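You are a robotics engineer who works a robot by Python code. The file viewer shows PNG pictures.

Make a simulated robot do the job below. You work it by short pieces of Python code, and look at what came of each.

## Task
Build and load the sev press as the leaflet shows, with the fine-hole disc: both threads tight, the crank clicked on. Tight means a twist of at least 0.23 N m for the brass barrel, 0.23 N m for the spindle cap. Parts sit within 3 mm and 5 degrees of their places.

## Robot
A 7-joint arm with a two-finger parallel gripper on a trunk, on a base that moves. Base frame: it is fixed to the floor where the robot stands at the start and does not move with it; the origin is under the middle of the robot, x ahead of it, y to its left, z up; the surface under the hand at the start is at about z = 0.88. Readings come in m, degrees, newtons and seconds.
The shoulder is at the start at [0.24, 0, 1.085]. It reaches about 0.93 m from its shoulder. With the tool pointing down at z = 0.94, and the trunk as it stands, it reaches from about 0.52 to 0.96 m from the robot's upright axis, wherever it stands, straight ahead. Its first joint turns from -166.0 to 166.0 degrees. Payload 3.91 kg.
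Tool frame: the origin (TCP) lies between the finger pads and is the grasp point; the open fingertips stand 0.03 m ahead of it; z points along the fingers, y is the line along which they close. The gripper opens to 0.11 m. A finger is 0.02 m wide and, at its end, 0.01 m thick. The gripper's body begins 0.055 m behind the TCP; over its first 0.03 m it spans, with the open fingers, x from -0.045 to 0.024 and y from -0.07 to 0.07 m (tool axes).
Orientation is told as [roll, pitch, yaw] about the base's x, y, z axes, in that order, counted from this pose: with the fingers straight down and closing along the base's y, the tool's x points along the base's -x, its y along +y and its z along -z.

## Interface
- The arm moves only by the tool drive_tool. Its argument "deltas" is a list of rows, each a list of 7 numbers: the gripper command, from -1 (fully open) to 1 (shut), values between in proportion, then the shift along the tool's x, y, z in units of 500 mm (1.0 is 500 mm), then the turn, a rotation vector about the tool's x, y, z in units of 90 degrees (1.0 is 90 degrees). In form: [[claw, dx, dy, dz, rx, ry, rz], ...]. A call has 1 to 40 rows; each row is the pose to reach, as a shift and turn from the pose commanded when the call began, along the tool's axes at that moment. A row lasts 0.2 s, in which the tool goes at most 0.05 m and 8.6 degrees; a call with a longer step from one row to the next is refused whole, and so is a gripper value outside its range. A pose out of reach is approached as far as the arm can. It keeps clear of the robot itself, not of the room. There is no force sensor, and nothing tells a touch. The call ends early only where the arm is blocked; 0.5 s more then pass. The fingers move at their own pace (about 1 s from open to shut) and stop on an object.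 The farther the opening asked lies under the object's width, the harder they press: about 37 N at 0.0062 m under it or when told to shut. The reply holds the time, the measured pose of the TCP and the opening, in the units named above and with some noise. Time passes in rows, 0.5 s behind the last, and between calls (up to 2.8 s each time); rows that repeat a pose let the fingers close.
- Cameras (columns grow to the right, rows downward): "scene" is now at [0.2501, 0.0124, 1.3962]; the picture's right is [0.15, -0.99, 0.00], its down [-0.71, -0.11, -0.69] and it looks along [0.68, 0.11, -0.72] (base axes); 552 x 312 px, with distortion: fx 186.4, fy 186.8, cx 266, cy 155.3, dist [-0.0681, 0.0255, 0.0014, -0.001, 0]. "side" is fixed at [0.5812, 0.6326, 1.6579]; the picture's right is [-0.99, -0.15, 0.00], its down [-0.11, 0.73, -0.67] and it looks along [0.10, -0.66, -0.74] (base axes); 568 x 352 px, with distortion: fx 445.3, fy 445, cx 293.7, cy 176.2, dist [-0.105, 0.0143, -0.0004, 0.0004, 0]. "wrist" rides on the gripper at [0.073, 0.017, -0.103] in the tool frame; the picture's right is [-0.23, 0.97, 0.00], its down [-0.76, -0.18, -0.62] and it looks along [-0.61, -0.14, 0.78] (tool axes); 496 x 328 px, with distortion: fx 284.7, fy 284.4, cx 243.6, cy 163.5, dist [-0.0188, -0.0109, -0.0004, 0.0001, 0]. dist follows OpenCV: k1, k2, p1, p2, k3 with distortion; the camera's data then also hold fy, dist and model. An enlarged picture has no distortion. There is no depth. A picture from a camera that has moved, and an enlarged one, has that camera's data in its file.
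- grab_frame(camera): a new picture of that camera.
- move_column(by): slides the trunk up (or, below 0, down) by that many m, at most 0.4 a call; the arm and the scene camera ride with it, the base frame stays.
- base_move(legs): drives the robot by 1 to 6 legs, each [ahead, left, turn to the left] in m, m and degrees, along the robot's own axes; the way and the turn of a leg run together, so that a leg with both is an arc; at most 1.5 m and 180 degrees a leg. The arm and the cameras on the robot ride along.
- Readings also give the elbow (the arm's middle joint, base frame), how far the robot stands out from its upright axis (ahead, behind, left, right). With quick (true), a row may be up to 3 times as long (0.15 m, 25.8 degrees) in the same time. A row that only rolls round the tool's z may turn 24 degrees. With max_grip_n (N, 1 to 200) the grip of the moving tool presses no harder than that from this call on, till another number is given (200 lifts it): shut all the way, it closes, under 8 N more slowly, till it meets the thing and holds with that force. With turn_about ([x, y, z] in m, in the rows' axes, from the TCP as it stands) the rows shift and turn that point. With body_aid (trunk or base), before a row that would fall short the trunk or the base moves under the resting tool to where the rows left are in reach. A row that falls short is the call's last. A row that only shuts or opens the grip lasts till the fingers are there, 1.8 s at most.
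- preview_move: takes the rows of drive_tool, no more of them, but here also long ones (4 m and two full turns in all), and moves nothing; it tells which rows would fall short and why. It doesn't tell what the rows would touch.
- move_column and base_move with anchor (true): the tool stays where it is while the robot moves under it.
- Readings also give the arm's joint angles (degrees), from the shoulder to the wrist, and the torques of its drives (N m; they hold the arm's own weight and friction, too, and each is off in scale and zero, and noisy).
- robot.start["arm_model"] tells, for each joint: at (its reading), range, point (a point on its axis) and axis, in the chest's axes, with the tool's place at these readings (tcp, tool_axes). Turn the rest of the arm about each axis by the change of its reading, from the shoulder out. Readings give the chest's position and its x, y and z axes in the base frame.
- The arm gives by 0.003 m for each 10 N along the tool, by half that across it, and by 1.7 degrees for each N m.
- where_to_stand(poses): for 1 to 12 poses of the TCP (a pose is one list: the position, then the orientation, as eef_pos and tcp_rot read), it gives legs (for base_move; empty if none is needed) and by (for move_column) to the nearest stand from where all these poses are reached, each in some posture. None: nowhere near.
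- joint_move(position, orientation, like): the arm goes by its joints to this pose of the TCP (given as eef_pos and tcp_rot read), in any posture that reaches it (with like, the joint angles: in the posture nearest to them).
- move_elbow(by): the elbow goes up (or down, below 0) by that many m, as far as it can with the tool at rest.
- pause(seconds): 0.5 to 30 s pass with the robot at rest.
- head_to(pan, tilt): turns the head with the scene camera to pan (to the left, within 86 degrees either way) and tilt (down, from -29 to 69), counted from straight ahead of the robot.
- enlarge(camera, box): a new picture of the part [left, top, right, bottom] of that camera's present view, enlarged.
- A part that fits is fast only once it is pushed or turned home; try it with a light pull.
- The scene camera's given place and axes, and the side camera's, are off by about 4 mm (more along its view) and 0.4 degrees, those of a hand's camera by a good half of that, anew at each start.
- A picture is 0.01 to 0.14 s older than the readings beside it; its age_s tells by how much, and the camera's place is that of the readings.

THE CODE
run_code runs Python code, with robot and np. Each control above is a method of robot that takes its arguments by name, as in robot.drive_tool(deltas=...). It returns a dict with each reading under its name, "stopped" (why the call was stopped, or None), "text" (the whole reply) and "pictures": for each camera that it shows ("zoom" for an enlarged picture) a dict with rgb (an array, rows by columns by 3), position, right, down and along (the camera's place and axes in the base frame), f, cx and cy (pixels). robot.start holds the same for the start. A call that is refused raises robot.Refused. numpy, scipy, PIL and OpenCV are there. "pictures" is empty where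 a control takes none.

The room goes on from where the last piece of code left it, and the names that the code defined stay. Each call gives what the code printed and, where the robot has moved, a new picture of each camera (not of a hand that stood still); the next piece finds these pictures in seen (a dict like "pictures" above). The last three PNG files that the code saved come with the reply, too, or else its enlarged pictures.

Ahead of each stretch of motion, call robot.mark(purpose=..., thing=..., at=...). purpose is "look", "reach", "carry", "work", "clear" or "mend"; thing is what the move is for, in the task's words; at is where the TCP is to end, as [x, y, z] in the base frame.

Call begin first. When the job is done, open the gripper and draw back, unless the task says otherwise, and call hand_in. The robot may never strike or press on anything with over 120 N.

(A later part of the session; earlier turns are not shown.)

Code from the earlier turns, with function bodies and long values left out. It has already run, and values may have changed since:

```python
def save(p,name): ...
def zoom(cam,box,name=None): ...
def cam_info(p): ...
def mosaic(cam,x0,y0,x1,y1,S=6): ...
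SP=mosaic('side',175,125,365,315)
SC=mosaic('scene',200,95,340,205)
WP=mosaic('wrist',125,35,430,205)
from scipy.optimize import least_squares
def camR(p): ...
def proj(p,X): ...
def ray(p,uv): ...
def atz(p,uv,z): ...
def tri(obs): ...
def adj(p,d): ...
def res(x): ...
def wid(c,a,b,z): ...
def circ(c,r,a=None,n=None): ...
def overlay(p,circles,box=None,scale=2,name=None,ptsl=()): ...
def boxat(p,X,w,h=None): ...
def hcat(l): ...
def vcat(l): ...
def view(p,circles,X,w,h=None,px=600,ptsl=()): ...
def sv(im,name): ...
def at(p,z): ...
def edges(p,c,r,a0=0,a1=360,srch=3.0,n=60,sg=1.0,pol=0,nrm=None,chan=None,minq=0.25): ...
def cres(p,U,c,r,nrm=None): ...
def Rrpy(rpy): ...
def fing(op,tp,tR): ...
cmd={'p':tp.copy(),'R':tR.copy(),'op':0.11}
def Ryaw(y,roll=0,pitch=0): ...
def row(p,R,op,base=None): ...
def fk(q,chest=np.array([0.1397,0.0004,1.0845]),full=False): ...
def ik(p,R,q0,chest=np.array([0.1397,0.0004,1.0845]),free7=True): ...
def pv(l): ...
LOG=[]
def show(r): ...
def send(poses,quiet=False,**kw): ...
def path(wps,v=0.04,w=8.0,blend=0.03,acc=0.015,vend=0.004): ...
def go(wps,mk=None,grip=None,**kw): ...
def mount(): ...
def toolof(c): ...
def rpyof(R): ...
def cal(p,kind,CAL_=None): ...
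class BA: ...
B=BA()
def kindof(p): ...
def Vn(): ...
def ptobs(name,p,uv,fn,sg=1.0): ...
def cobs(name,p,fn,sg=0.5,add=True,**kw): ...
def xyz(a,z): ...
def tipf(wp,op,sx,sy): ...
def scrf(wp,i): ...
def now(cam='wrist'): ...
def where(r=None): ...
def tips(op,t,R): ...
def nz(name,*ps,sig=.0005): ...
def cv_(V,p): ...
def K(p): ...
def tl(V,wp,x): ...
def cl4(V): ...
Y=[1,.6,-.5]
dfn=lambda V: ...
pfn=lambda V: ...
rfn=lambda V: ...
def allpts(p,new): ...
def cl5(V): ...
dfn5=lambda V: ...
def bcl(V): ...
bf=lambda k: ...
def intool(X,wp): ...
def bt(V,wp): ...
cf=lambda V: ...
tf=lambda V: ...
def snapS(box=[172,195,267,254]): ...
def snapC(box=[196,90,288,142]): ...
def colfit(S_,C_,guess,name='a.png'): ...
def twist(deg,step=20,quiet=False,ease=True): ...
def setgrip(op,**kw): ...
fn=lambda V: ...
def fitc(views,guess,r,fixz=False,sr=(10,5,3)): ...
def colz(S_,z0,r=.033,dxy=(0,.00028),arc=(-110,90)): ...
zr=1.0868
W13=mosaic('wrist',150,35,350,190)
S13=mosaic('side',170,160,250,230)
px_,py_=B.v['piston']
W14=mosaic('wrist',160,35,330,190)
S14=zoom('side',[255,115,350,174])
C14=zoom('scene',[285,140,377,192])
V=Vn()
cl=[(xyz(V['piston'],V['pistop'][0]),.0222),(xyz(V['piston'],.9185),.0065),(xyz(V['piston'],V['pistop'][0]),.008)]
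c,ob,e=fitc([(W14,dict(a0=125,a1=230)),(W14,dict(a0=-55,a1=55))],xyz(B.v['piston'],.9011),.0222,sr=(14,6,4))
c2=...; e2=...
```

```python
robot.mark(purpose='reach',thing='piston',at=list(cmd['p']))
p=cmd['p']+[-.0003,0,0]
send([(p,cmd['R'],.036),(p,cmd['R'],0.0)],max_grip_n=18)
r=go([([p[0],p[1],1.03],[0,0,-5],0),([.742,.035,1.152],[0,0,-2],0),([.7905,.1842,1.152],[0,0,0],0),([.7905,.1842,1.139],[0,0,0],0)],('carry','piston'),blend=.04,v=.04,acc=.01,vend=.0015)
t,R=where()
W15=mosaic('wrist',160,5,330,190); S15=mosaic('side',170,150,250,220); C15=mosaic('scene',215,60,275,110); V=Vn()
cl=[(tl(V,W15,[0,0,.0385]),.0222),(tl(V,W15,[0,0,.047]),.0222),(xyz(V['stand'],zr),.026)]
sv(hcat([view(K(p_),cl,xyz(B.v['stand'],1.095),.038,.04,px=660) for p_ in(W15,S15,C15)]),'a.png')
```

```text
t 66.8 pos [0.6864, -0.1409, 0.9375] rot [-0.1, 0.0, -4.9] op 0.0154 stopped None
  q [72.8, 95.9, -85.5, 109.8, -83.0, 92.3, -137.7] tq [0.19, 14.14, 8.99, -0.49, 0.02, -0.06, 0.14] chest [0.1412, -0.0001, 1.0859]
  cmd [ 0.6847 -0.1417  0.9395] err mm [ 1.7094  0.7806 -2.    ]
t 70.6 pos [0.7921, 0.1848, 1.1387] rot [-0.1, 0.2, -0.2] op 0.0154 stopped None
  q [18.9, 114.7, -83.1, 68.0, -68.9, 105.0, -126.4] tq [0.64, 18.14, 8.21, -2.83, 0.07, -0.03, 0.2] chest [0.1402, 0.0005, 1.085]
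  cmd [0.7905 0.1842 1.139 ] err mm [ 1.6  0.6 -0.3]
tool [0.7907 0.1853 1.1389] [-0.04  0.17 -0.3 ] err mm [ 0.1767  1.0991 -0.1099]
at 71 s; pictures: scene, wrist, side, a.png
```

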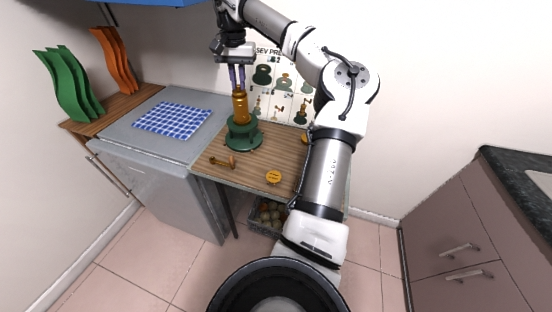

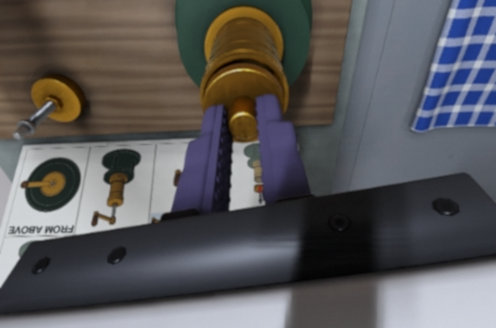

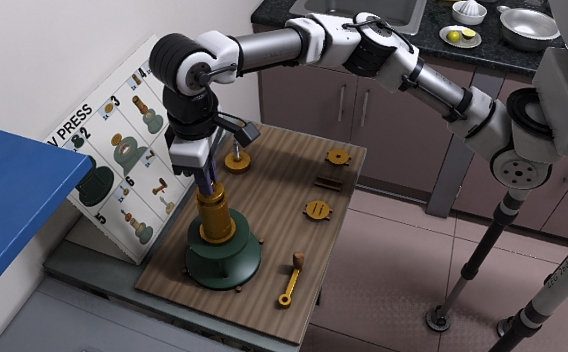

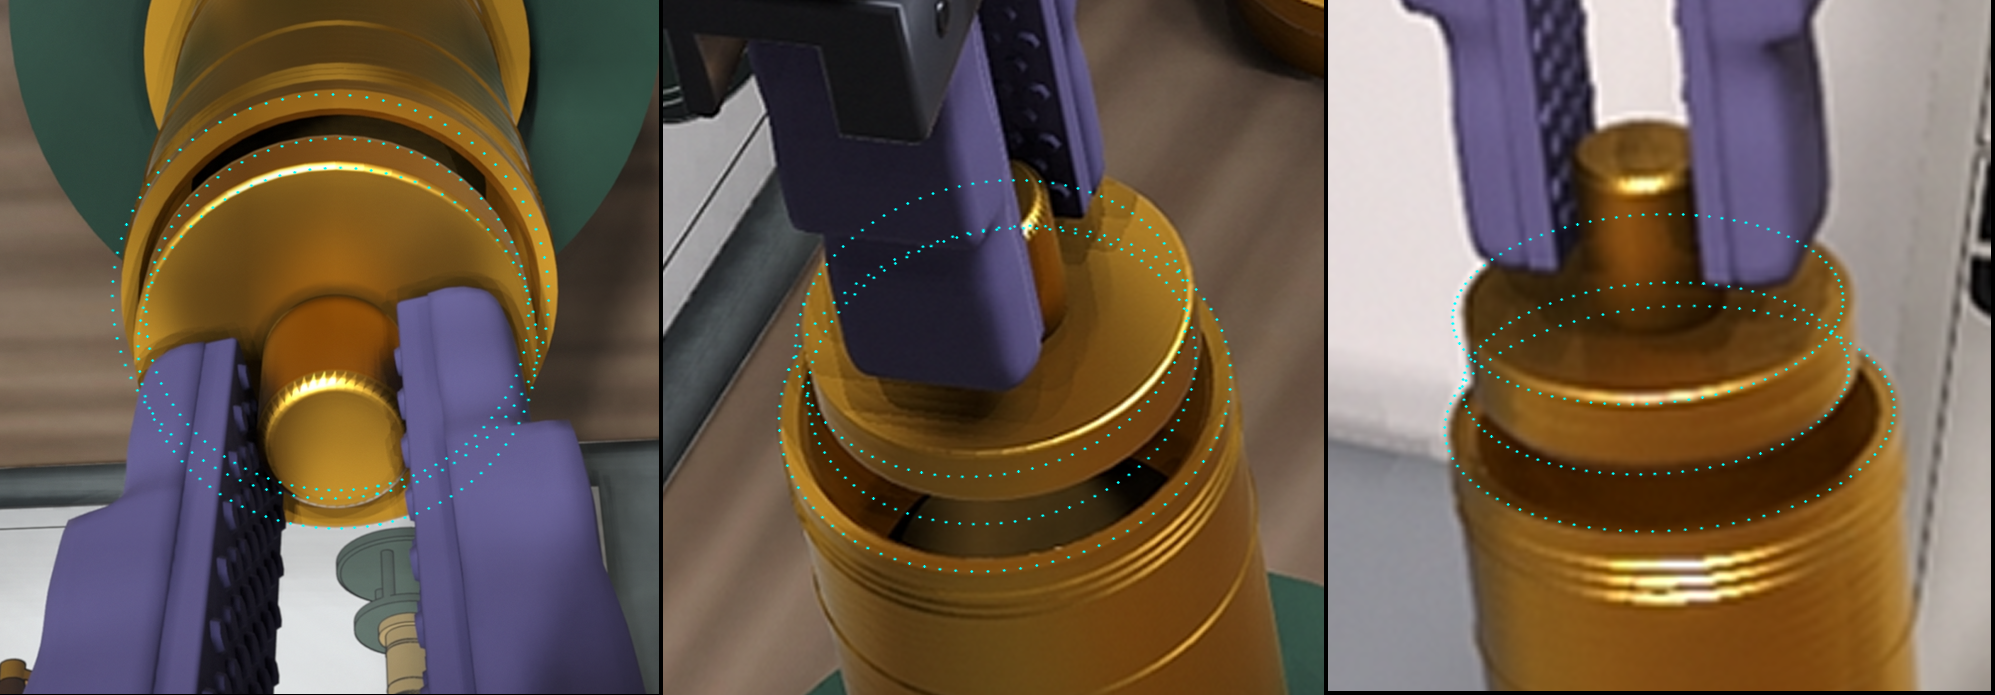

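```python
def wait(sec=.5):
    r=robot.pause(seconds=sec); r['cmd']=dict(cmd); LOG.append(r); show(r); return r
wait()
t,R=where()
W15=mosaic('wrist',160,5,330,190); S15=mosaic('side',170,150,250,220); C15=mosaic('scene',215,60,275,110); V=Vn()
cl=[(tl(V,W15,[0,0,.0385]),.0222),(tl(V,W15,[0,0,.047]),.0222),(xyz(V['stand'],zr),.026)]
sv(hcat([view(K(p_),cl,xyz(B.v['stand'],1.095),.038,.04,px=660) for p_ in(W15,S15,C15)]),'a.png')
```

```text
t 71.1 pos [0.7922, 0.1845, 1.1391] rot [0.0, 0.1, -0.2] op 0.0154 stopped None
  q [19.0, 114.7, -83.0, 67.9, -68.9, 105.0, -126.4] tq [-0.25, 18.35, 8.04, -2.8, 0.05, -0.02, 0.14] chest [0.1402, 0.0004, 1.0851]
tool [0.7908 0.185  1.1393] [-0.    0.16 -0.32] err mm [0.2869 0.8321 0.2917]
at 71 s; pictures: scene, wrist, side, a.png
```

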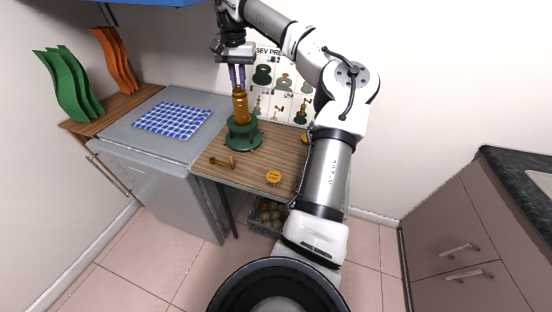

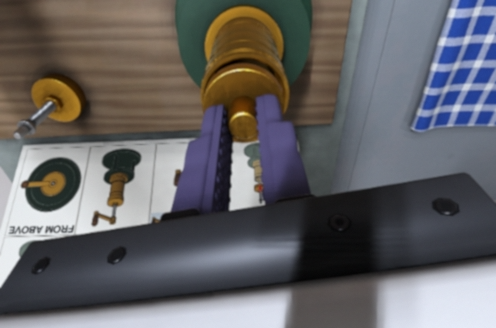

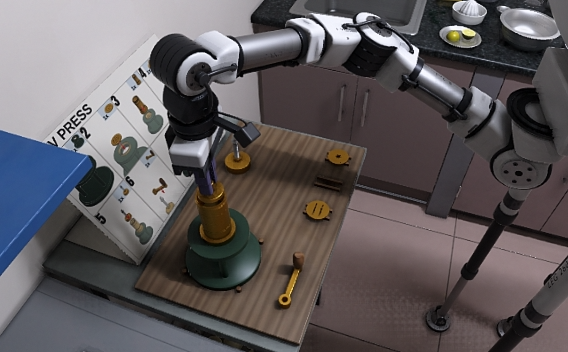

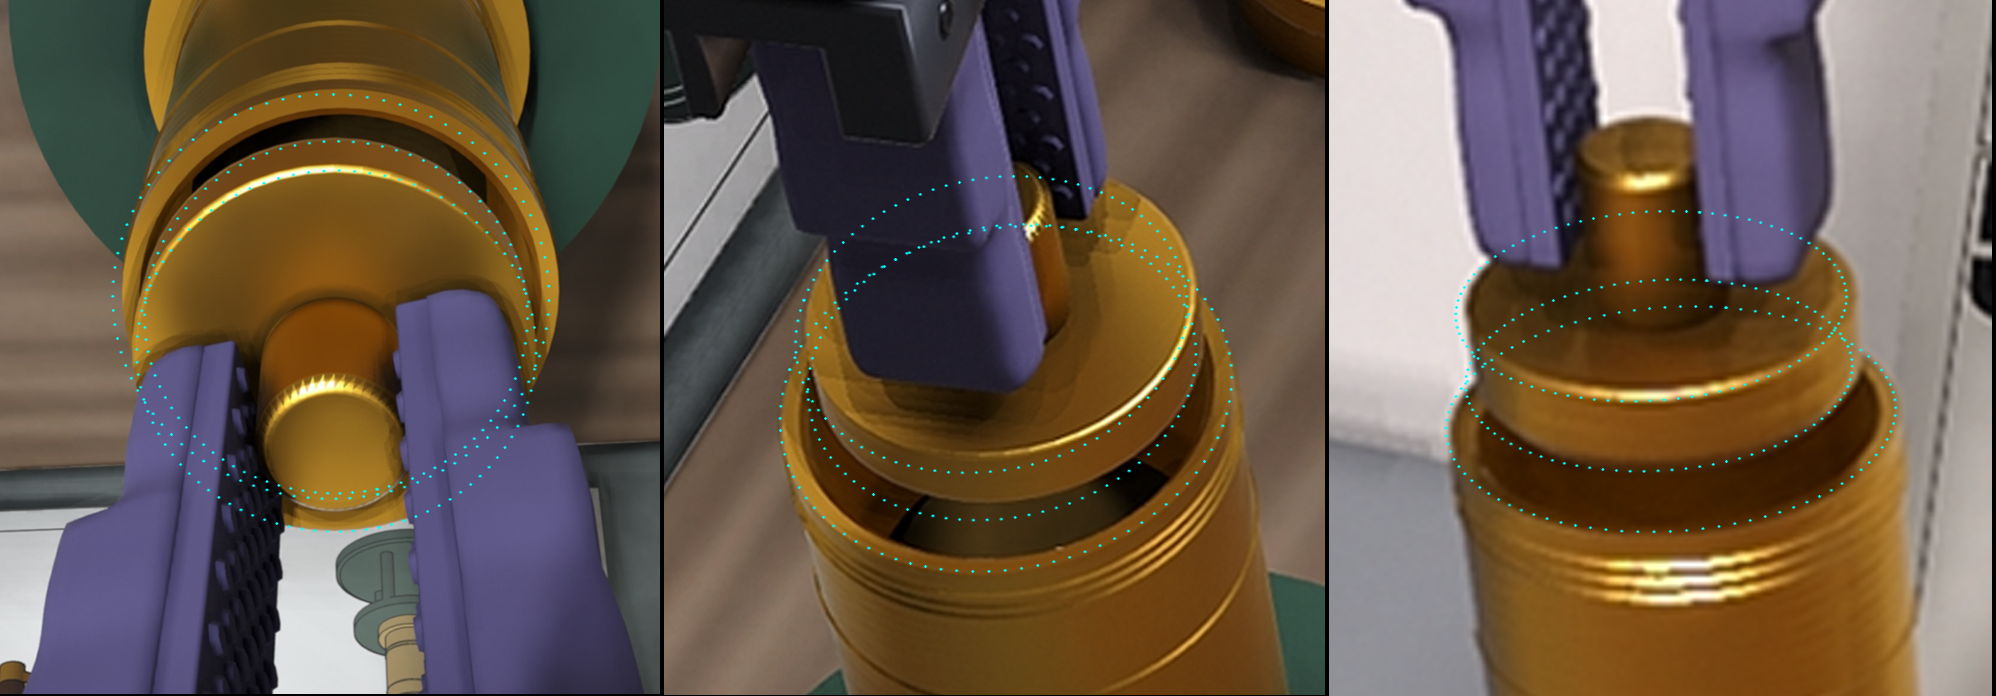

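```python
nz('n15',W15,sig=.0012); B.v['n15']=np.array([.0003,-.0012,.0008])
B.add('rim',[.7911,.1844,zr],[.0006,.0006,.001]); B.add('pit',[0.0003,0,.038],.003)
rimf=lambda V:(V['rim'],.026); pitf=lambda V:(tl(V,W15,V['pit']),.0222); pitb=lambda V:(tl(V,W15,V['pit']+[0,0,.0075]),.0222)
for s_ in (1,.6):
    new=[cobs('r',W15,rimf,srch=10*s_,pol=-1,chan=Y,a0=-50,a1=50,sg=1.5,add=False,n=30),cobs('r',W15,rimf,srch=10*s_,pol=-1,chan=Y,a0=68,a1=95,sg=1.5,add=False,n=15),cobs('r',W15,rimf,srch=10*s_,pol=-1,chan=Y,a0=-95,a1=-68,sg=1.5,add=False,n=15),
    cobs('r',S13,rimf,srch=4,pol=-1,chan=Y,a0=100,a1=200,sg=.6,add=False,n=30),cobs('r',C15,rimf,srch=3,pol=-1,chan=Y,a0=80,a1=120,sg=.6,add=False,n=15),cobs('r',C15,rimf,srch=3,pol=-1,chan=Y,a0=-120,a1=-80,sg=.6,add=False,n=15),
    cobs('p',W15,pitf,srch=10*s_,pol=-1,chan=Y,a0=-75,a1=75,sg=1.5,add=False,n=30),cobs('p',S15,pitf,srch=6*s_,pol=-1,chan=Y,a0=0,a1=150,sg=.6,add=False,n=30),
    cobs('p',C15,pitf,srch=4*s_,pol=-1,chan=Y,a0=80,a1=125,sg=.6,add=False,n=15),cobs('p',C15,pitf,srch=4*s_,pol=-1,chan=Y,a0=-125,a1=-80,sg=.6,add=False,n=15)]
    new=[o for o in new if o]
    B.solve(['rim','pit','n15'],new)
V=Vn();print([(o[0],round(float(np.linalg.norm(o[1](V))),1)) for o in new]); B.report(obs=False)
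print('piston - rim',(pitf(V)[0]-V['rim'])*1000,'tool',tl(V,W15,[0,0,0]))
cl=[pitf(V),pitb(V),rimf(V)]
sv(hcat([view(K(p_),cl,xyz(B.v['stand'],1.095),.038,.04,px=660,ptsl=allpts(p_,new)) for p_ in(W15,S15,C15)]),'a.png')
```

```text
few p
[('r', 1.1), ('r', 0.6), ('r', 0.7), ('r', 7.3), ('r', 6.7), ('r', 8.2), ('p', 3.8), ('p', 0.6), ('p', 7.2)]
rim [ 790.4944  184.2846 1087.6178] +- [0.13 0.14 0.2 ]
pit [ 0.3845 -0.4574 38.9302] +- [0.15 0.11 0.4 ]
n15 [-0.3854 -1.1802  0.974 ] +- [0.15 0.15 0.35]
piston - rim [-0.5865 -1.0099 13.7872] tool [0.7904 0.1837 1.1403]
at 71 s; pictures: a.png
```

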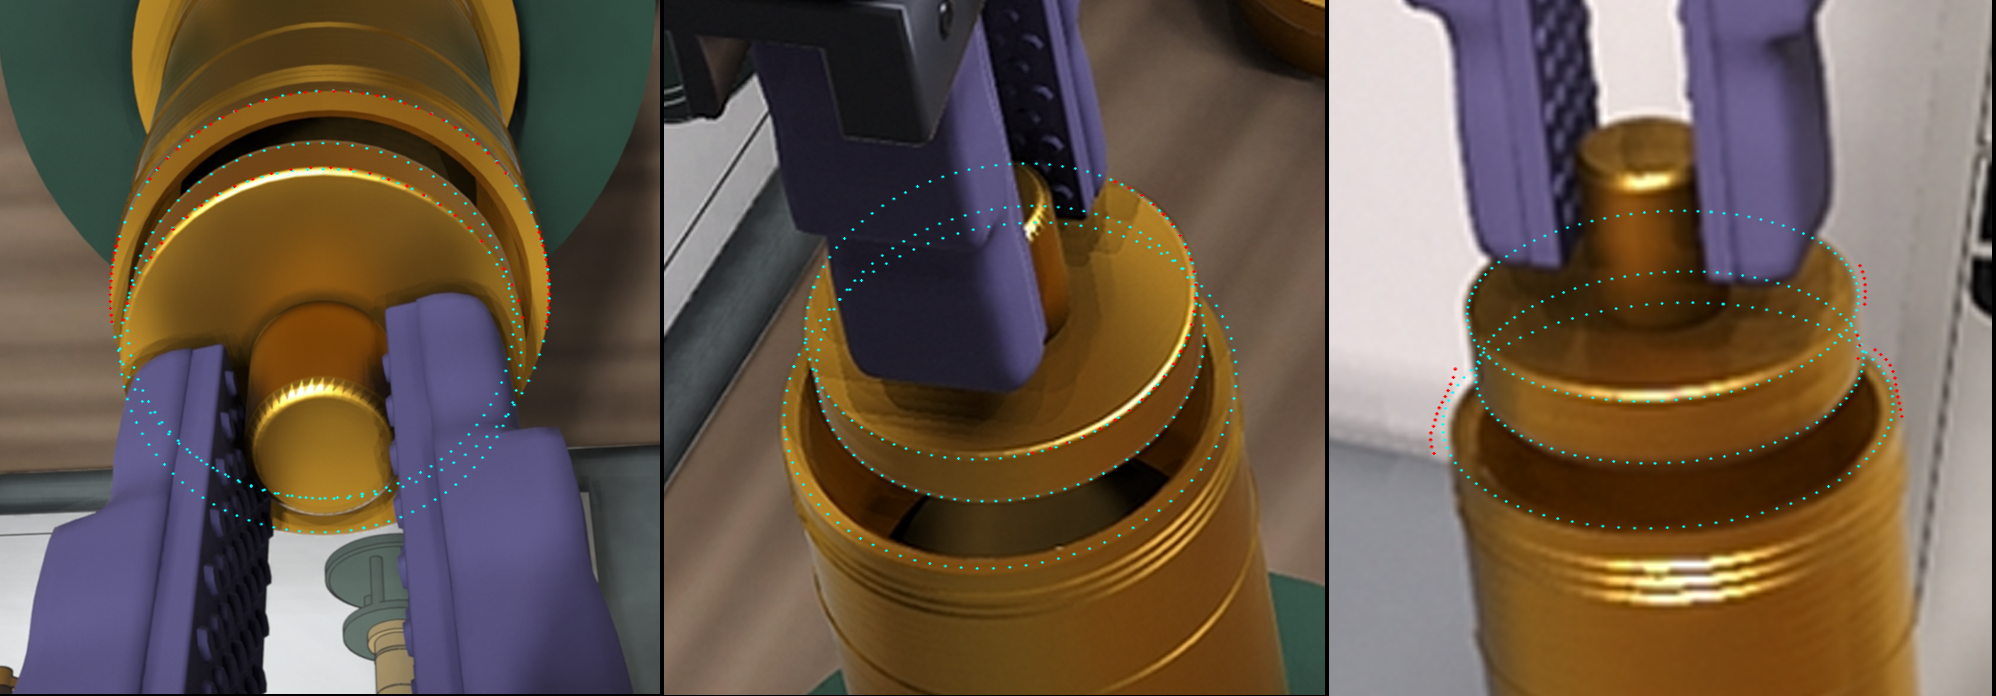

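```python
pp=np.array([.7911,.1850])
r=go([([*pp,1.136],[0,0,0],0),([*pp,1.125],[0,0,0],0)],('carry','piston'),blend=.001,v=.004,acc=.003,vend=.002)
if r['eef_pos'][2]-1.125<.0028 and r['joint torques'][1]>15.8:
    r=go([([*pp,1.1012],[0,0,0],0)],('carry','piston'),v=.007,acc=.004,vend=.0015)
t,R=where()
W16=mosaic('wrist',160,35,330,190); S16=mosaic('side',170,150,250,220); C16=mosaic('scene',215,60,275,110); V=Vn()
cl=[(tl(V,W16,V['pit']),.0222),rimf(V)]
sv(hcat([view(K(p_),cl,xyz(B.v['stand'],1.085),.038,.04,px=660) for p_ in(W16,S16,C16)]),'a.png')
```

```text
t 72.4 pos [0.7915, 0.1853, 1.1258] rot [-0.1, 0.1, -0.3] op 0.0154 stopped None
  q [19.4, 113.7, -83.5, 69.6, -69.5, 103.7, -125.7] tq [0.04, 18.06, 8.42, -2.23, 0.23, -0.04, 0.14] chest [0.1402, 0.0004, 1.0851]
  cmd [0.7911 0.185  1.125 ] err mm [0.4 0.3 0.8]
t 73.6 pos [0.7921, 0.1845, 1.1045] rot [-0.1, 0.1, -0.2] op 0.0154 stopped None
  q [20.1, 112.0, -84.3, 71.7, -70.4, 101.9, -125.0] tq [-0.12, 17.16, 8.1, -2.89, 0.1, 0.04, 0.11] chest [0.1401, 0.0004, 1.0851]
  cmd [0.7911 0.185  1.1012] err mm [ 1.  -0.5  3.3]
tool [0.7927 0.1844 1.1026] [-0.05  0.2  -0.39] err mm [ 1.599  -0.6379  1.3592]
at 74 s; pictures: scene, wrist, side, a.png
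```

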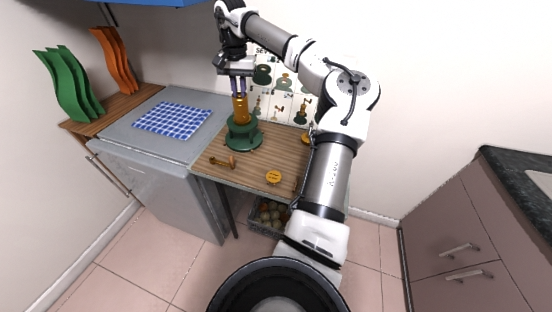

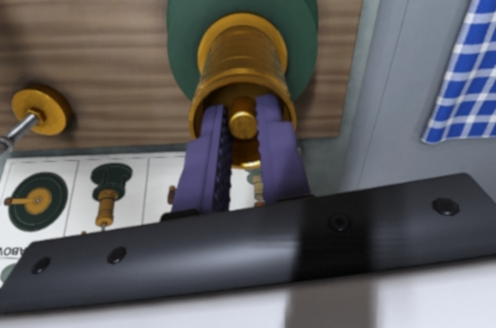

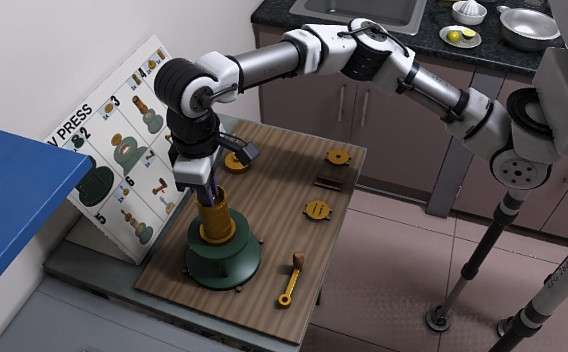

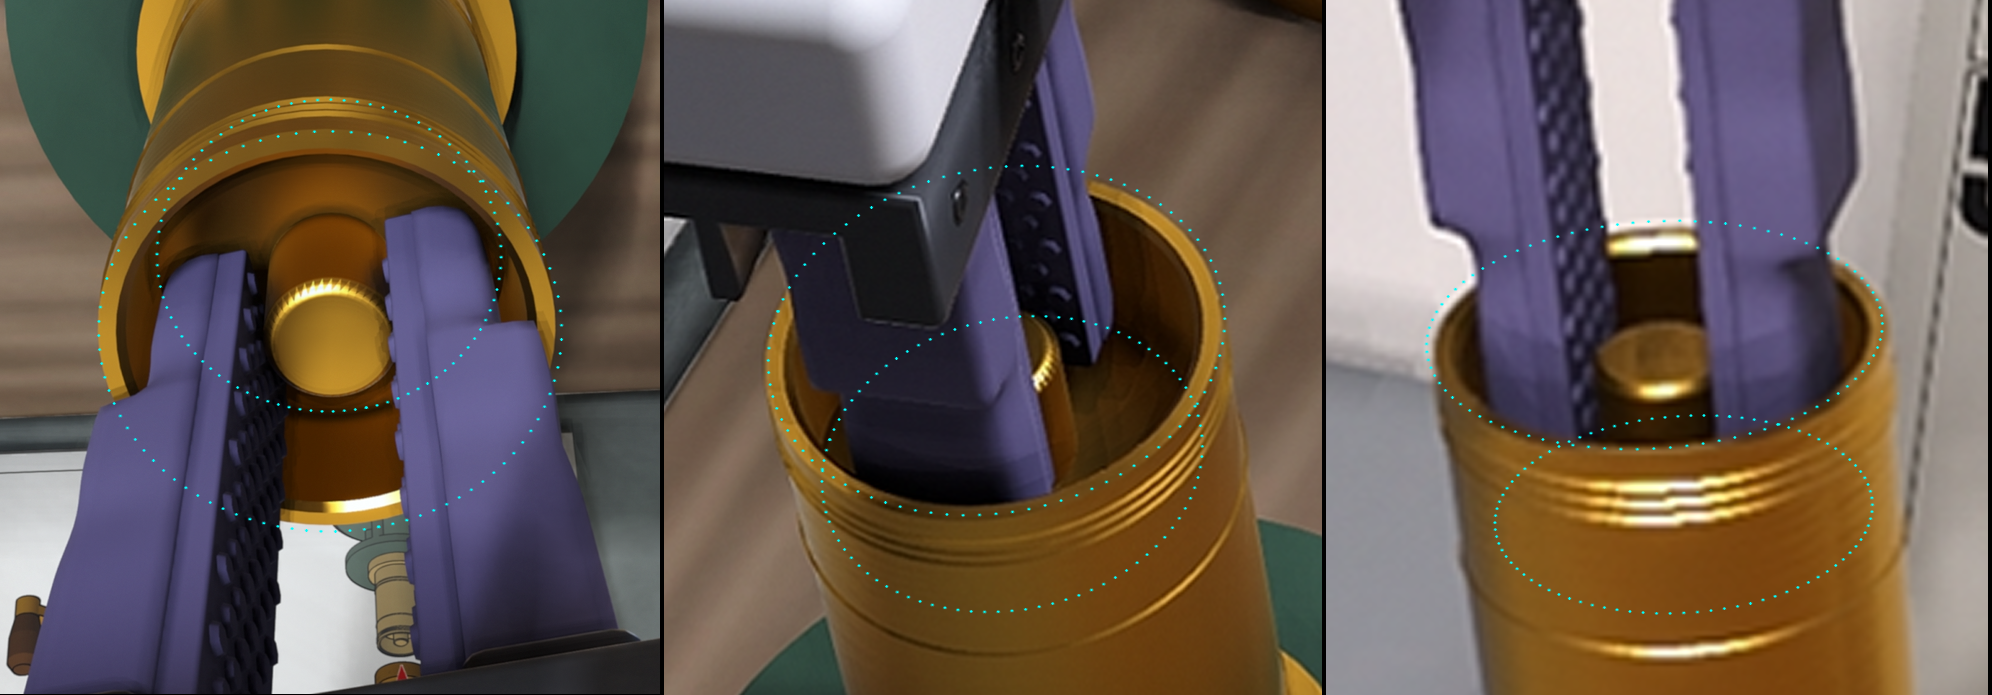

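```python
V=Vn(); cx_=V['cap']; zt=V['captop'][0]; print(cx_,V['captop'])
def hexpts(c,z,R,a0): 
    a=np.radians(a0+60*np.arange(7)); P=np.c_[c[0]+R*np.cos(a),c[1]+R*np.sin(a),0*a+z]
    return np.concatenate([np.linspace(P[i],P[i+1],6) for i in range(6)])
cl=[(xyz(cx_,zt),.030),(xyz(cx_,zt-.016),.030),(xyz(cx_,zt+.081),.0035),(xyz(cx_,zt+.079),.005),(xyz(cx_,zt+.064),.0085),(xyz(cx_,zt+.060),.0085)]
HP=np.r_[hexpts(cx_,zt+.007,.01,25)]
sv(hcat([view(K(p_),cl,xyz(cx_,zt+.03),.036,.06,px=660,ptsl=proj(K(p_),HP)) for p_ in(SP,SC,WP)]),'a.png')
```

```text
[ 0.8205 -0.0697] [0.9092 0.0298]
at 74 s; pictures: a.png
```

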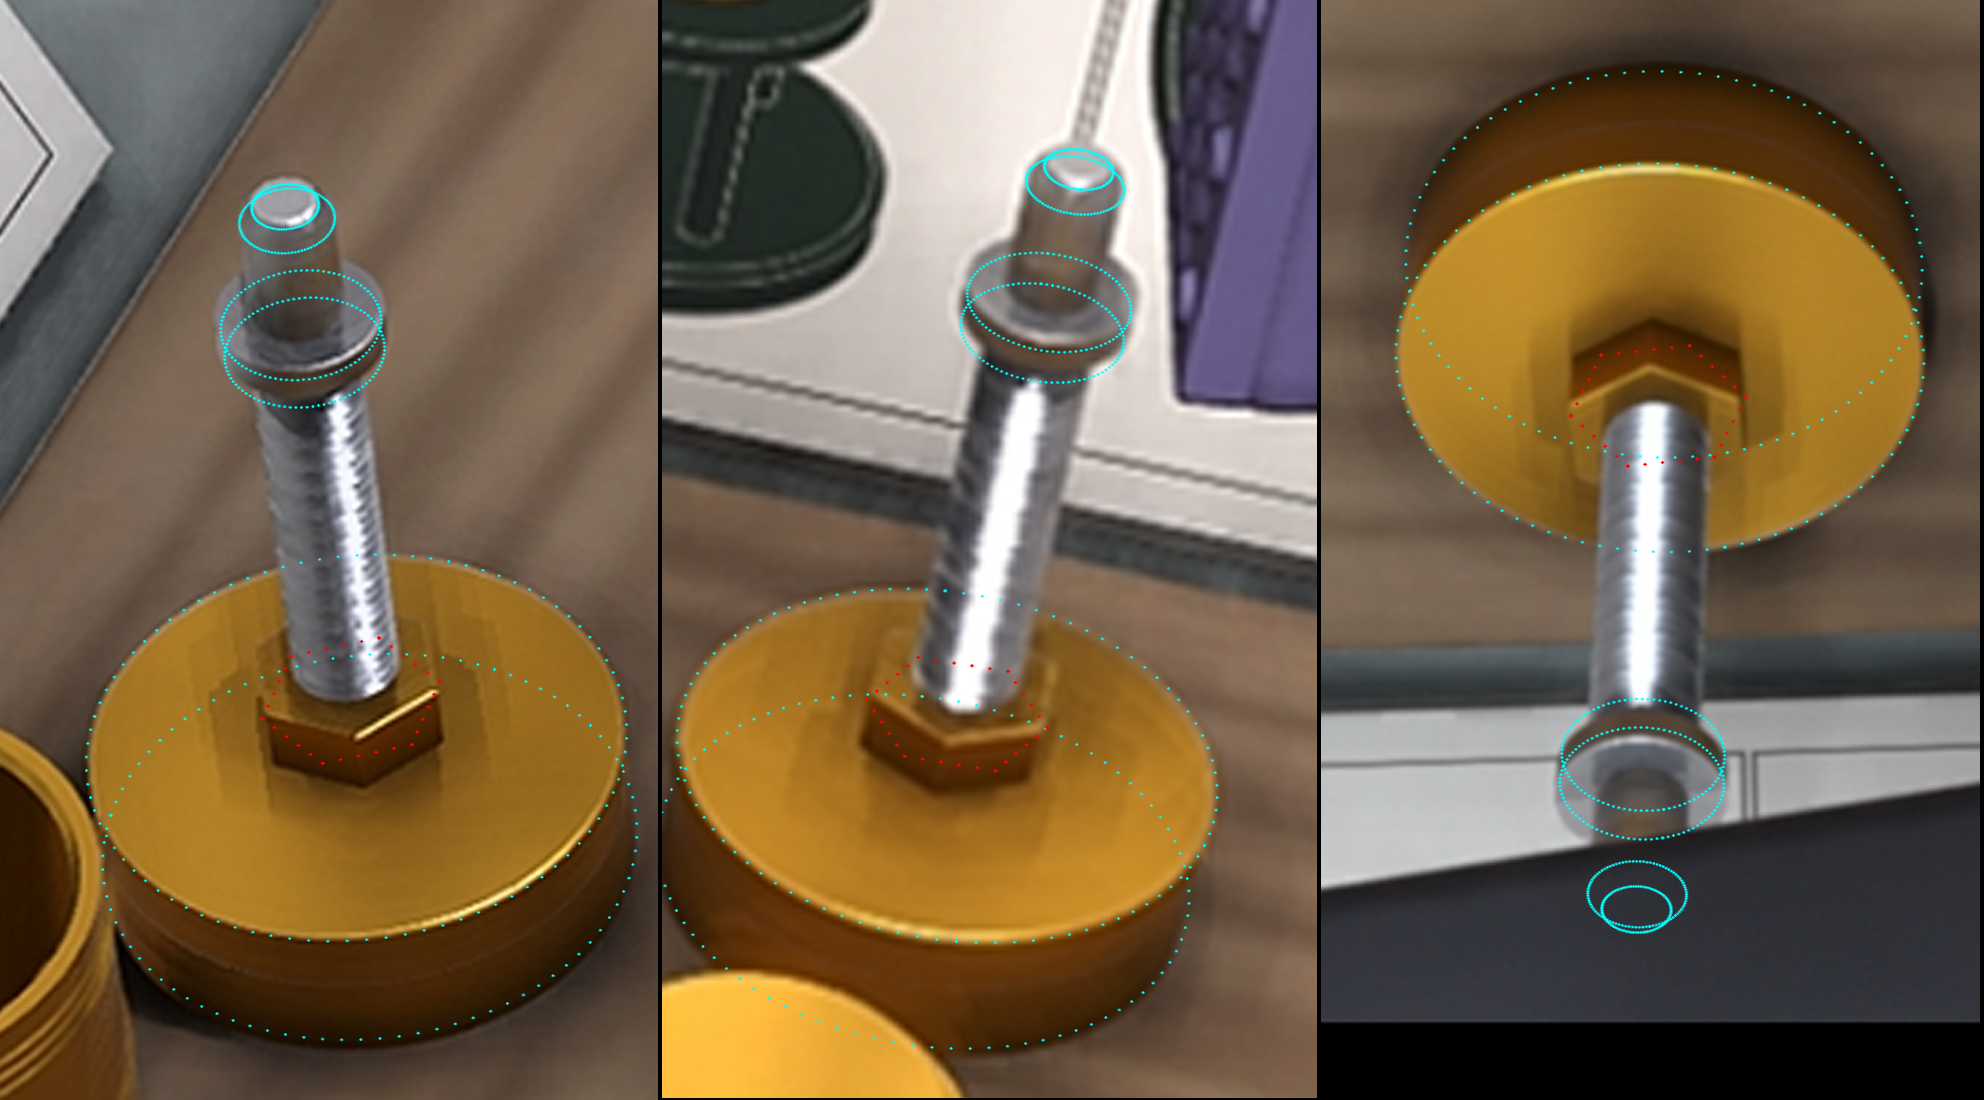

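```python
def unview(p,X,w,h,px,uv,off=0):
    b=boxat(p,X,w,h); sc=px/(b[2]-b[0]); return np.array([(uv[0]-off)/sc+int(b[0]),uv[1]/sc+int(b[1])])
Xc=xyz(cx_,zt+.03)
obs=[(SP,0,[(261,699),(357,739),(438,690)]),(SC,662,[(866,695),(947,741),(1040,726)]),(WP,1321,[(1570,404),(1650,366),(1743,397)])]
for z in (.008,.009):
    for p_,off,l in obs:
        out=[]
        for uv in l:
            X=atz(K(p_),unview(K(p_),Xc,.036,.06,660,uv,off),zt+z); d=X[:2]-cx_; out.append((round(np.linalg.norm(d)*1000,1),round(np.degrees(np.arctan2(d[1],d[0]))%60,1)))
        print(z,out)
pv([([.7911,.185,1.14],0),([.8205,-.0697,1.06],-17),([.8205,-.0697,.94],-17),([.8205,-.0697,1.15],-17),([.791,.184,1.15],43),([.791,.184,1.125],43)])
```

```text
0.008 [(np.float64(9.8), np.float64(13.4)), (np.float64(7.2), np.float64(49.5)), (np.float64(9.7), np.float64(11.5))]
0.008 [(np.float64(10.1), np.float64(28.0)), (np.float64(6.2), np.float64(49.0)), (np.float64(9.3), np.float64(17.8))]
0.008 [(np.float64(9.9), np.float64(9.4)), (np.float64(7.1), np.float64(52.2)), (np.float64(9.9), np.float64(30.3))]
0.009 [(np.float64(9.7), np.float64(19.3)), (np.float64(8.2), np.float64(49.4)), (np.float64(9.9), np.float64(5.7))]
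0.009 [(np.float64(10.3), np.float64(34.7)), (np.float64(7.4), np.float64(49.5)), (np.float64(9.4), np.float64(10.4))]
0.009 [(np.float64(10.0), np.float64(4.0)), (np.float64(8.0), np.float64(51.2)), (np.float64(10.2), np.float64(35.4))]
every row is in reach
at 74 s; pictures: scene, wrist, side
```

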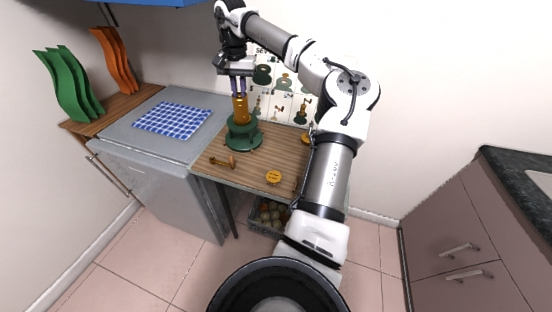

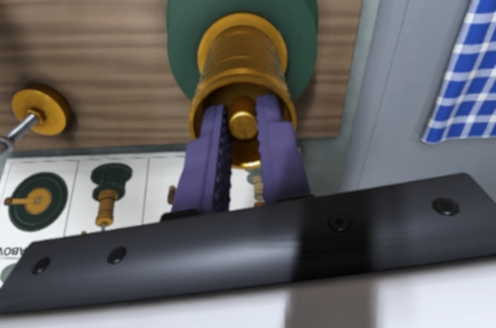

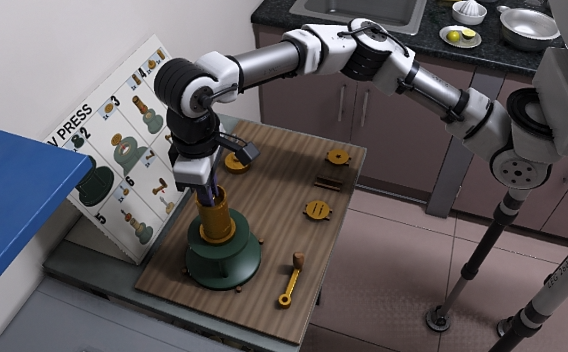

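```python
bot=[(SP,0,[(272,760),(362,787),(443,738)]),(SC,662,[(862,743),(938,792),(1029,778)]),(WP,1321,[(1572,356),(1651,317),(1741,349)])]
def hres(x):
    R,a0,z1,z0=x; r=[]
    for L_,z in((obs,z1),(bot,z0)):
        for p_,off,l in L_:
            a=np.radians(a0+60*np.arange(6)); U=proj(K(p_),np.c_[cx_[0]+R*np.cos(a),cx_[1]+R*np.sin(a),0*a+zt+z])
            for uv in l:
                u=unview(K(p_),Xc,.036,.06,660,uv,off); d=U-u; r+=list(d[np.argmin(np.linalg.norm(d,axis=1))])
    return np.array(r)
s_=least_squares(hres,[.011,49.5,.012,.004],x_scale=[.001,1,.001,.001]); print(s_.x,np.abs(s_.fun).max())
```

```text
[ 0.0111 48.7106  0.0123  0.0044] 3.662340947349975
at 74 s; pictures: none, as the robot has not moved
```

```python
robot.mark(purpose='clear',thing='piston',at=[.7911,.185,1.135])
setgrip(.0197)
r=go([([.7911,.185,1.135],[0,0,0],.0197)],v=.02,acc=.01)
W17=mosaic('wrist',160,5,330,170); S17=mosaic('side',170,150,250,220); V=Vn()
cl=[(xyz(V['rim'],1.0645),.0222),(xyz(V['rim'],1.083),.0065),rimf(V)]
sv(hcat([view(K(p_),cl,xyz(B.v['stand'],1.085),.038,.04,px=660) for p_ in(W17,S17)]),'b.png')
yc=-11.3
r=go([([.795,.15,1.142],[0,0,-1],.024),([*cx_,1.075],[0,0,yc],.04),([*cx_,.9450],[0,0,yc],.04)],('reach','spindle cap'),blend=.035,v=.042,acc=.012,vend=.002)
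t,R=where()
W18=mosaic('wrist',150,25,340,215); S18=zoom('side',[192,125,287,184]);C18=zoom('scene',[265,110,357,162]); V=Vn()
HP=np.r_[hexpts(cx_,zt+.0123,.0111,48.7)]
cl=[(xyz(cx_,zt),.030),(xyz(cx_,zt+.0655),.009)]
sv(hcat([view(K(p_),cl,xyz(cx_,zt+.02),.036,.045,px=660,ptsl=proj(K(p_),HP)) for p_ in(W18,S18,C18)]),'a.png')
```

```text
grip 0.0192 [0.7917, 0.1849, 1.1009] [0.1, 17.1, 8.2, -2.17, 0.1, 0.0, 0.07]
t 75.5 pos [0.7918, 0.186, 1.1366] rot [0.1, 0.2, 0.3] op 0.0192 stopped None
  q [18.5, 114.3, -83.0, 67.6, -69.3, 105.1, -126.9] tq [-0.15, 17.76, 7.4, -2.78, 0.04, 0.05, 0.08] chest [0.1401, 0.0004, 1.0851]
  cmd [0.7911 0.185  1.135 ] err mm [0.7 1.  1.6]
t 78.7 pos [0.8203, -0.0689, 0.9447] rot [-0.1, -0.2, -11.3] op 0.0393 stopped None
  q [48.4, 99.4, -90.6, 82.8, -80.8, 90.4, -134.4] tq [0.18, 17.55, 9.2, -1.01, 0.08, -0.03, 0.13] chest [0.1402, 0.0007, 1.0837]
  cmd [ 0.8205 -0.0697  0.945 ] err mm [-0.1639  0.8415 -0.3   ]
tool [ 0.8194 -0.0705  0.9455] [ -0.18  -0.3  -11.55] err mm [-1.0477 -0.7238  0.5261]
at 79 s; pictures: scene, wrist, side, b.png, a.png
```

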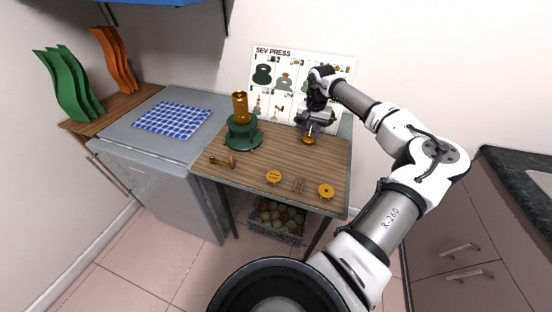

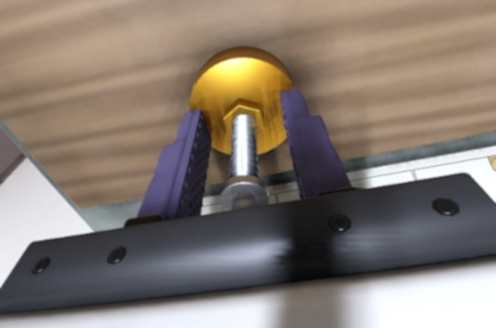

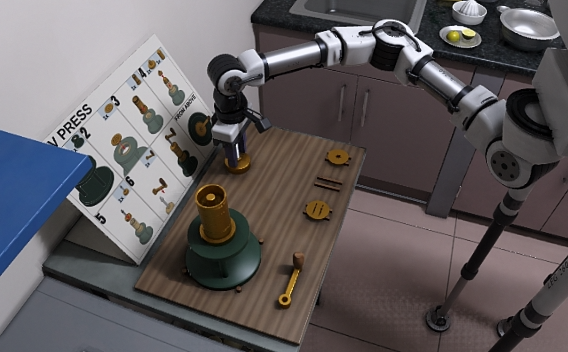

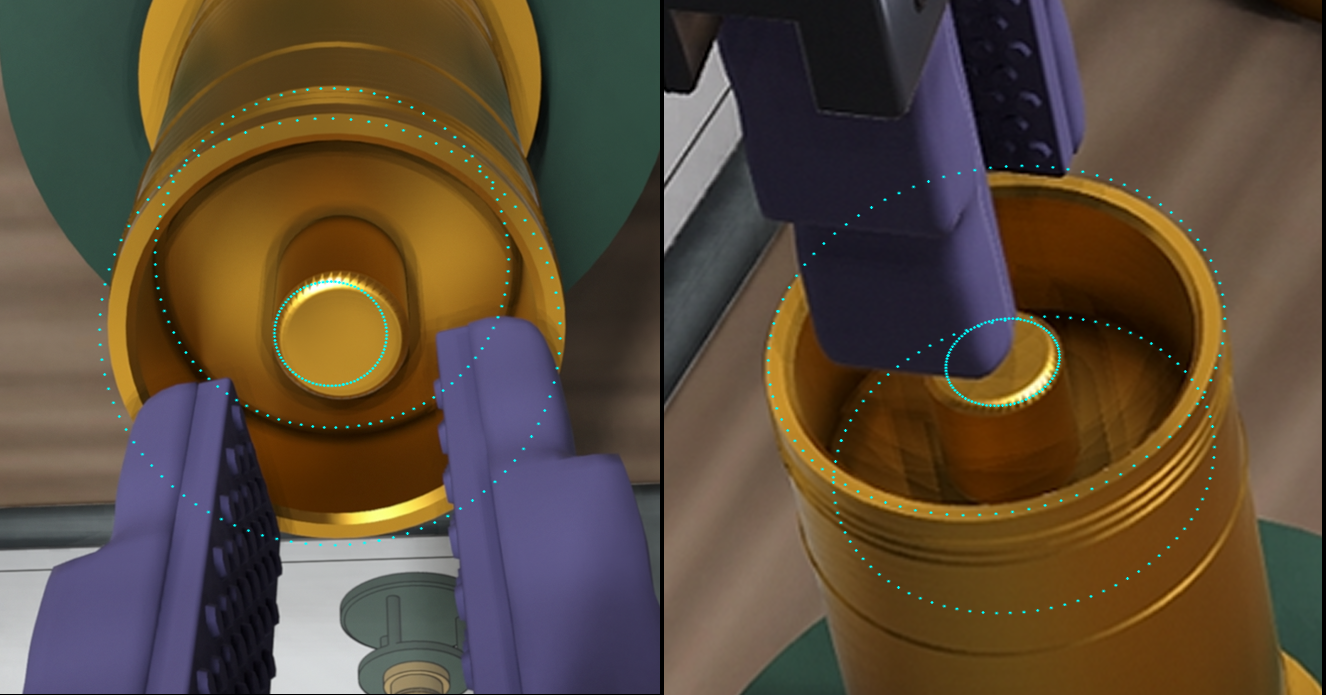

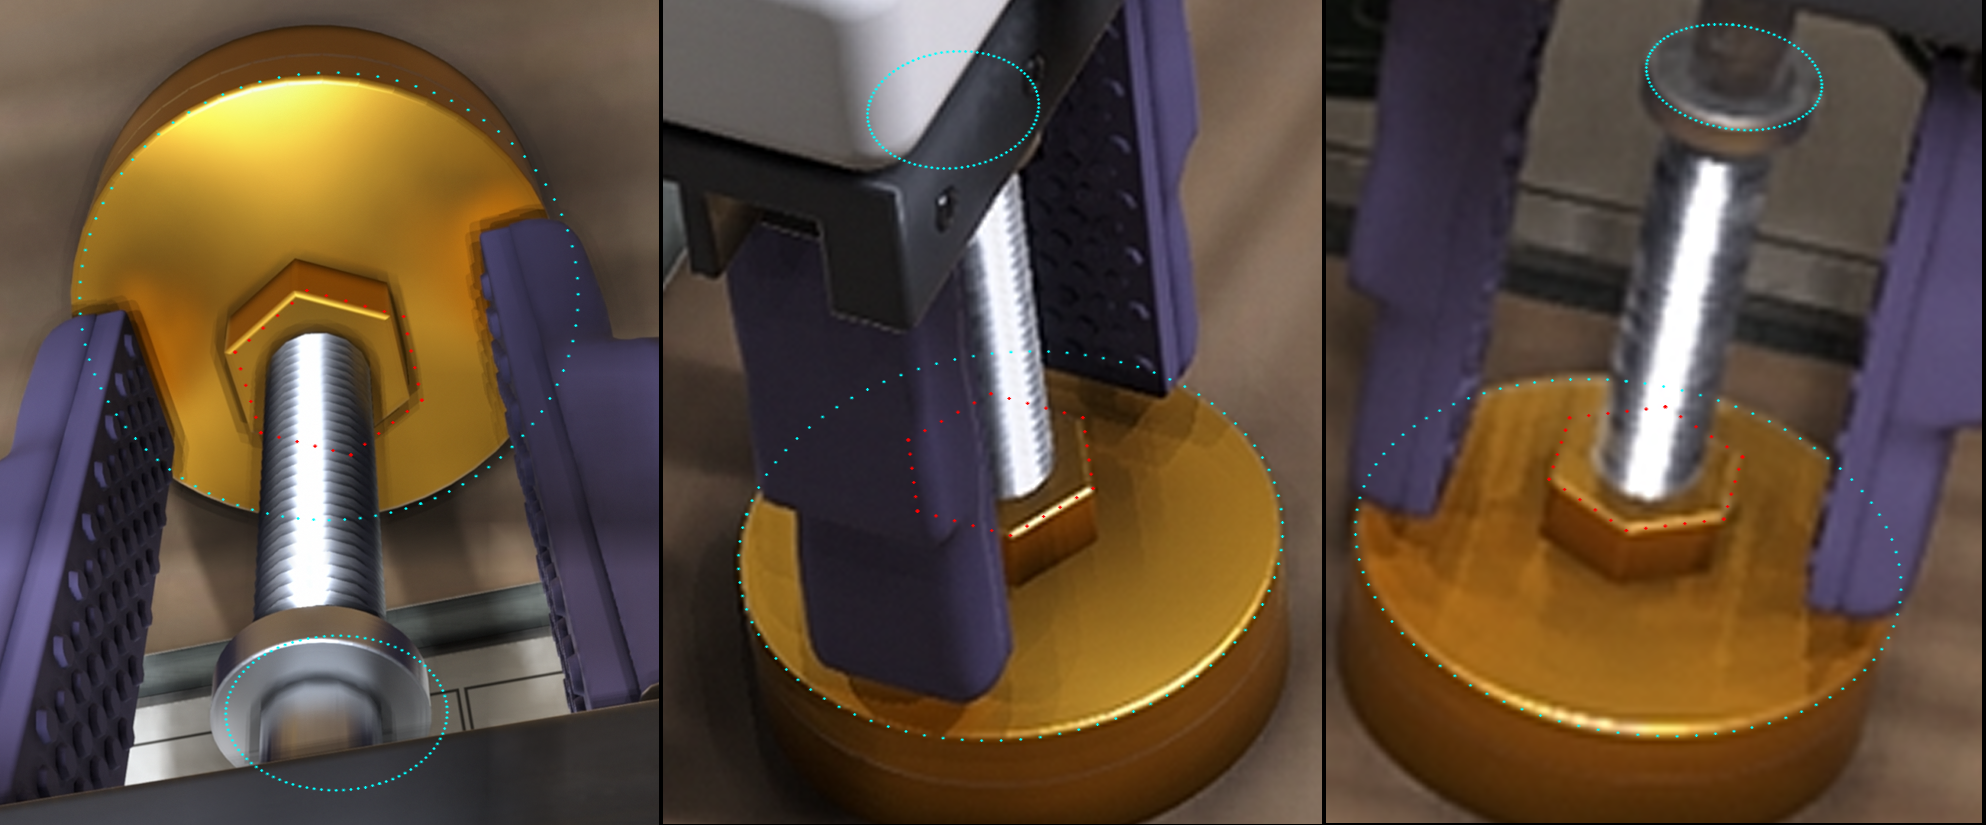

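```python
c,ob,e=fitc([(W18,dict(a0=-85,a1=60)),(W18,dict(a0=140,a1=160,n=10)),(W18,dict(a0=200,a1=215,n=10))],xyz(cx_+[0,-.001],zt),.0298,sr=(14,6,4))
print(c,intool(c,W18),e)
c,ob,e=fitc([(W18,dict(a0=-85,a1=60)),(W18,dict(a0=140,a1=160,n=10)),(W18,dict(a0=200,a1=215,n=10))],tl(Vn(),W18,[0,-.0005,.9449-zt]),.0298,fixz=True,sr=(14,6,4))
print(c,intool(c,W18),e)
c2,ob2,e=fitc([(W18,dict(a0=-70,a1=70,pol=-1,chan=[-.5,0,1]))],tl(Vn(),W18,[0,-.0005,.9449-zt-.0655]),.009,fixz=True,sr=(20,8,4))
print(c2,intool(c2,W18),e)
overlay(K(W18),[(c,.0298),(c2,.009)],None,.8,'a.png',allpts(W18,ob+ob2))
```

```text
[ 0.8203 -0.0711  0.9088] [-0.0008 -0.0002  0.0368] [3.2, 0.7, 0.7]
[ 0.8197 -0.0709  0.9098] [-0.0002 -0.0001  0.0357] [6.1, 3.3, 4.6]
[ 0.8197 -0.0708  0.9754] [-0.0004 -0.0002 -0.0298] [2.4]
at 79 s; pictures: a.png
```

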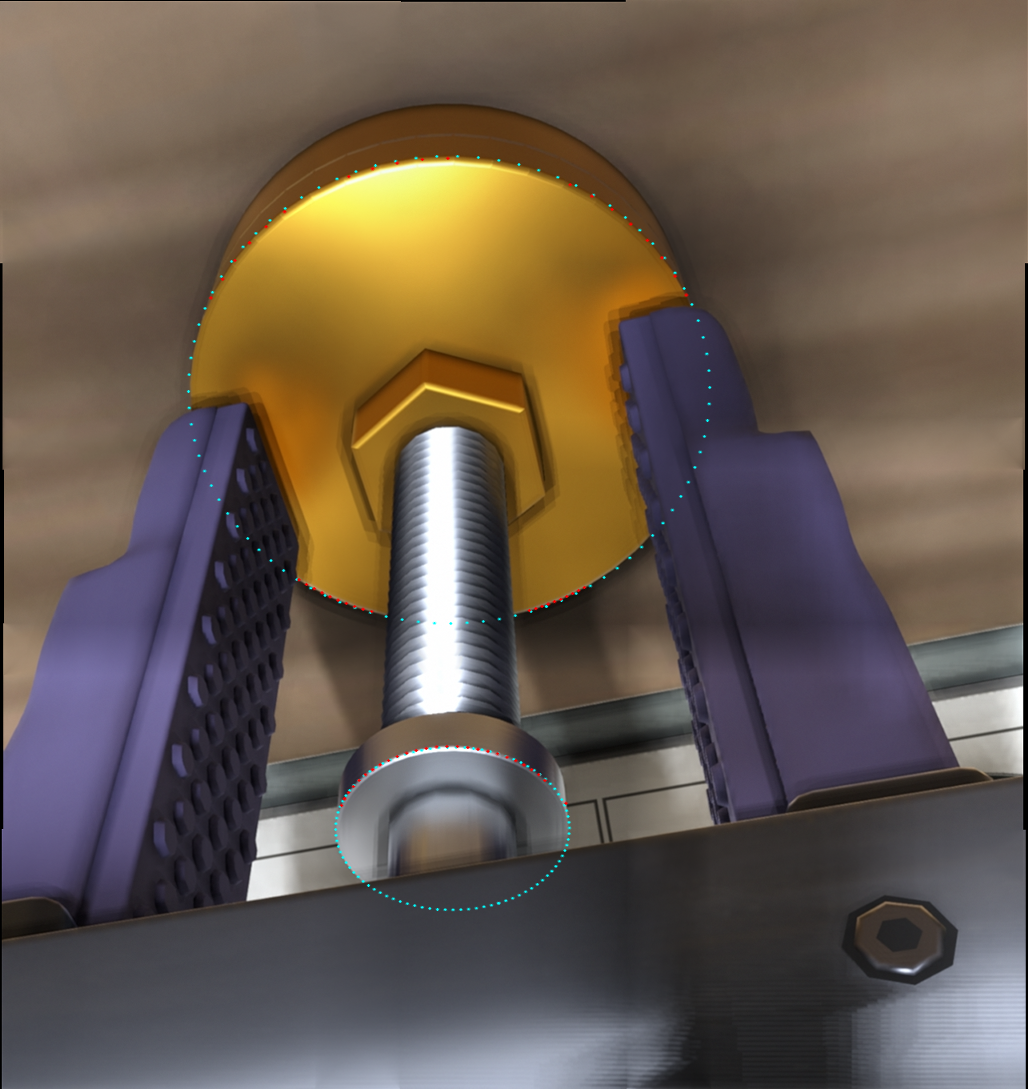

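```python
p=cmd['p']+[.0003,-.0002,-.001]
robot.mark(purpose='reach',thing='spindle cap',at=list(p))
r=send([(p,cmd['R'],.04),(p,cmd['R'],0.0)],max_grip_n=200)
t,R=where()
W19=mosaic('wrist',150,25,340,215)
def capin(Wx,zg=.036):
    c,ob,e=fitc([(Wx,dict(a0=-85,a1=85))],tl(Vn(),Wx,[0,0,zg]),.0298,sr=(14,6,4)); ci=intool(c,Wx)
    c2,ob2,e2=fitc([(Wx,dict(a0=-70,a1=70,pol=-1,chan=[-.5,0,1]))],tl(Vn(),Wx,[0,0,ci[2]-.0662]),.009,fixz=True,sr=(20,8,4))
    print('cap rim in tool',ci*1000,e,'collar',intool(c2,Wx)*1000,e2)
    return c,c2,ob+ob2
c,c2,ob=capin(W19)
overlay(K(W19),[(c,.0298),(c2,.009)],None,.8,'a.png',allpts(W19,ob))
```

```text
t 79.6 pos [0.8202, -0.0688, 0.9449] rot [-0.1, -0.2, -11.3] op 0.0215 stopped None
  q [48.4, 99.3, -90.7, 82.8, -80.9, 90.3, -134.3] tq [0.16, 17.88, 9.55, -0.77, 0.06, 0.02, 0.19] chest [0.1402, 0.0007, 1.0837]
  cmd [ 0.8208 -0.0699  0.944 ] err mm [-0.5639  1.1415  0.9   ]
tool [ 0.8199 -0.0692  0.9448] [ -0.16  -0.27 -11.36] err mm [-0.8818  0.7463  0.7882]
cap rim in tool [-0.7433  0.0083 35.5104] [2.1] collar [ -0.5055  -0.0927 -30.6869] [1.8]
at 80 s; pictures: scene, wrist, side, a.png
```

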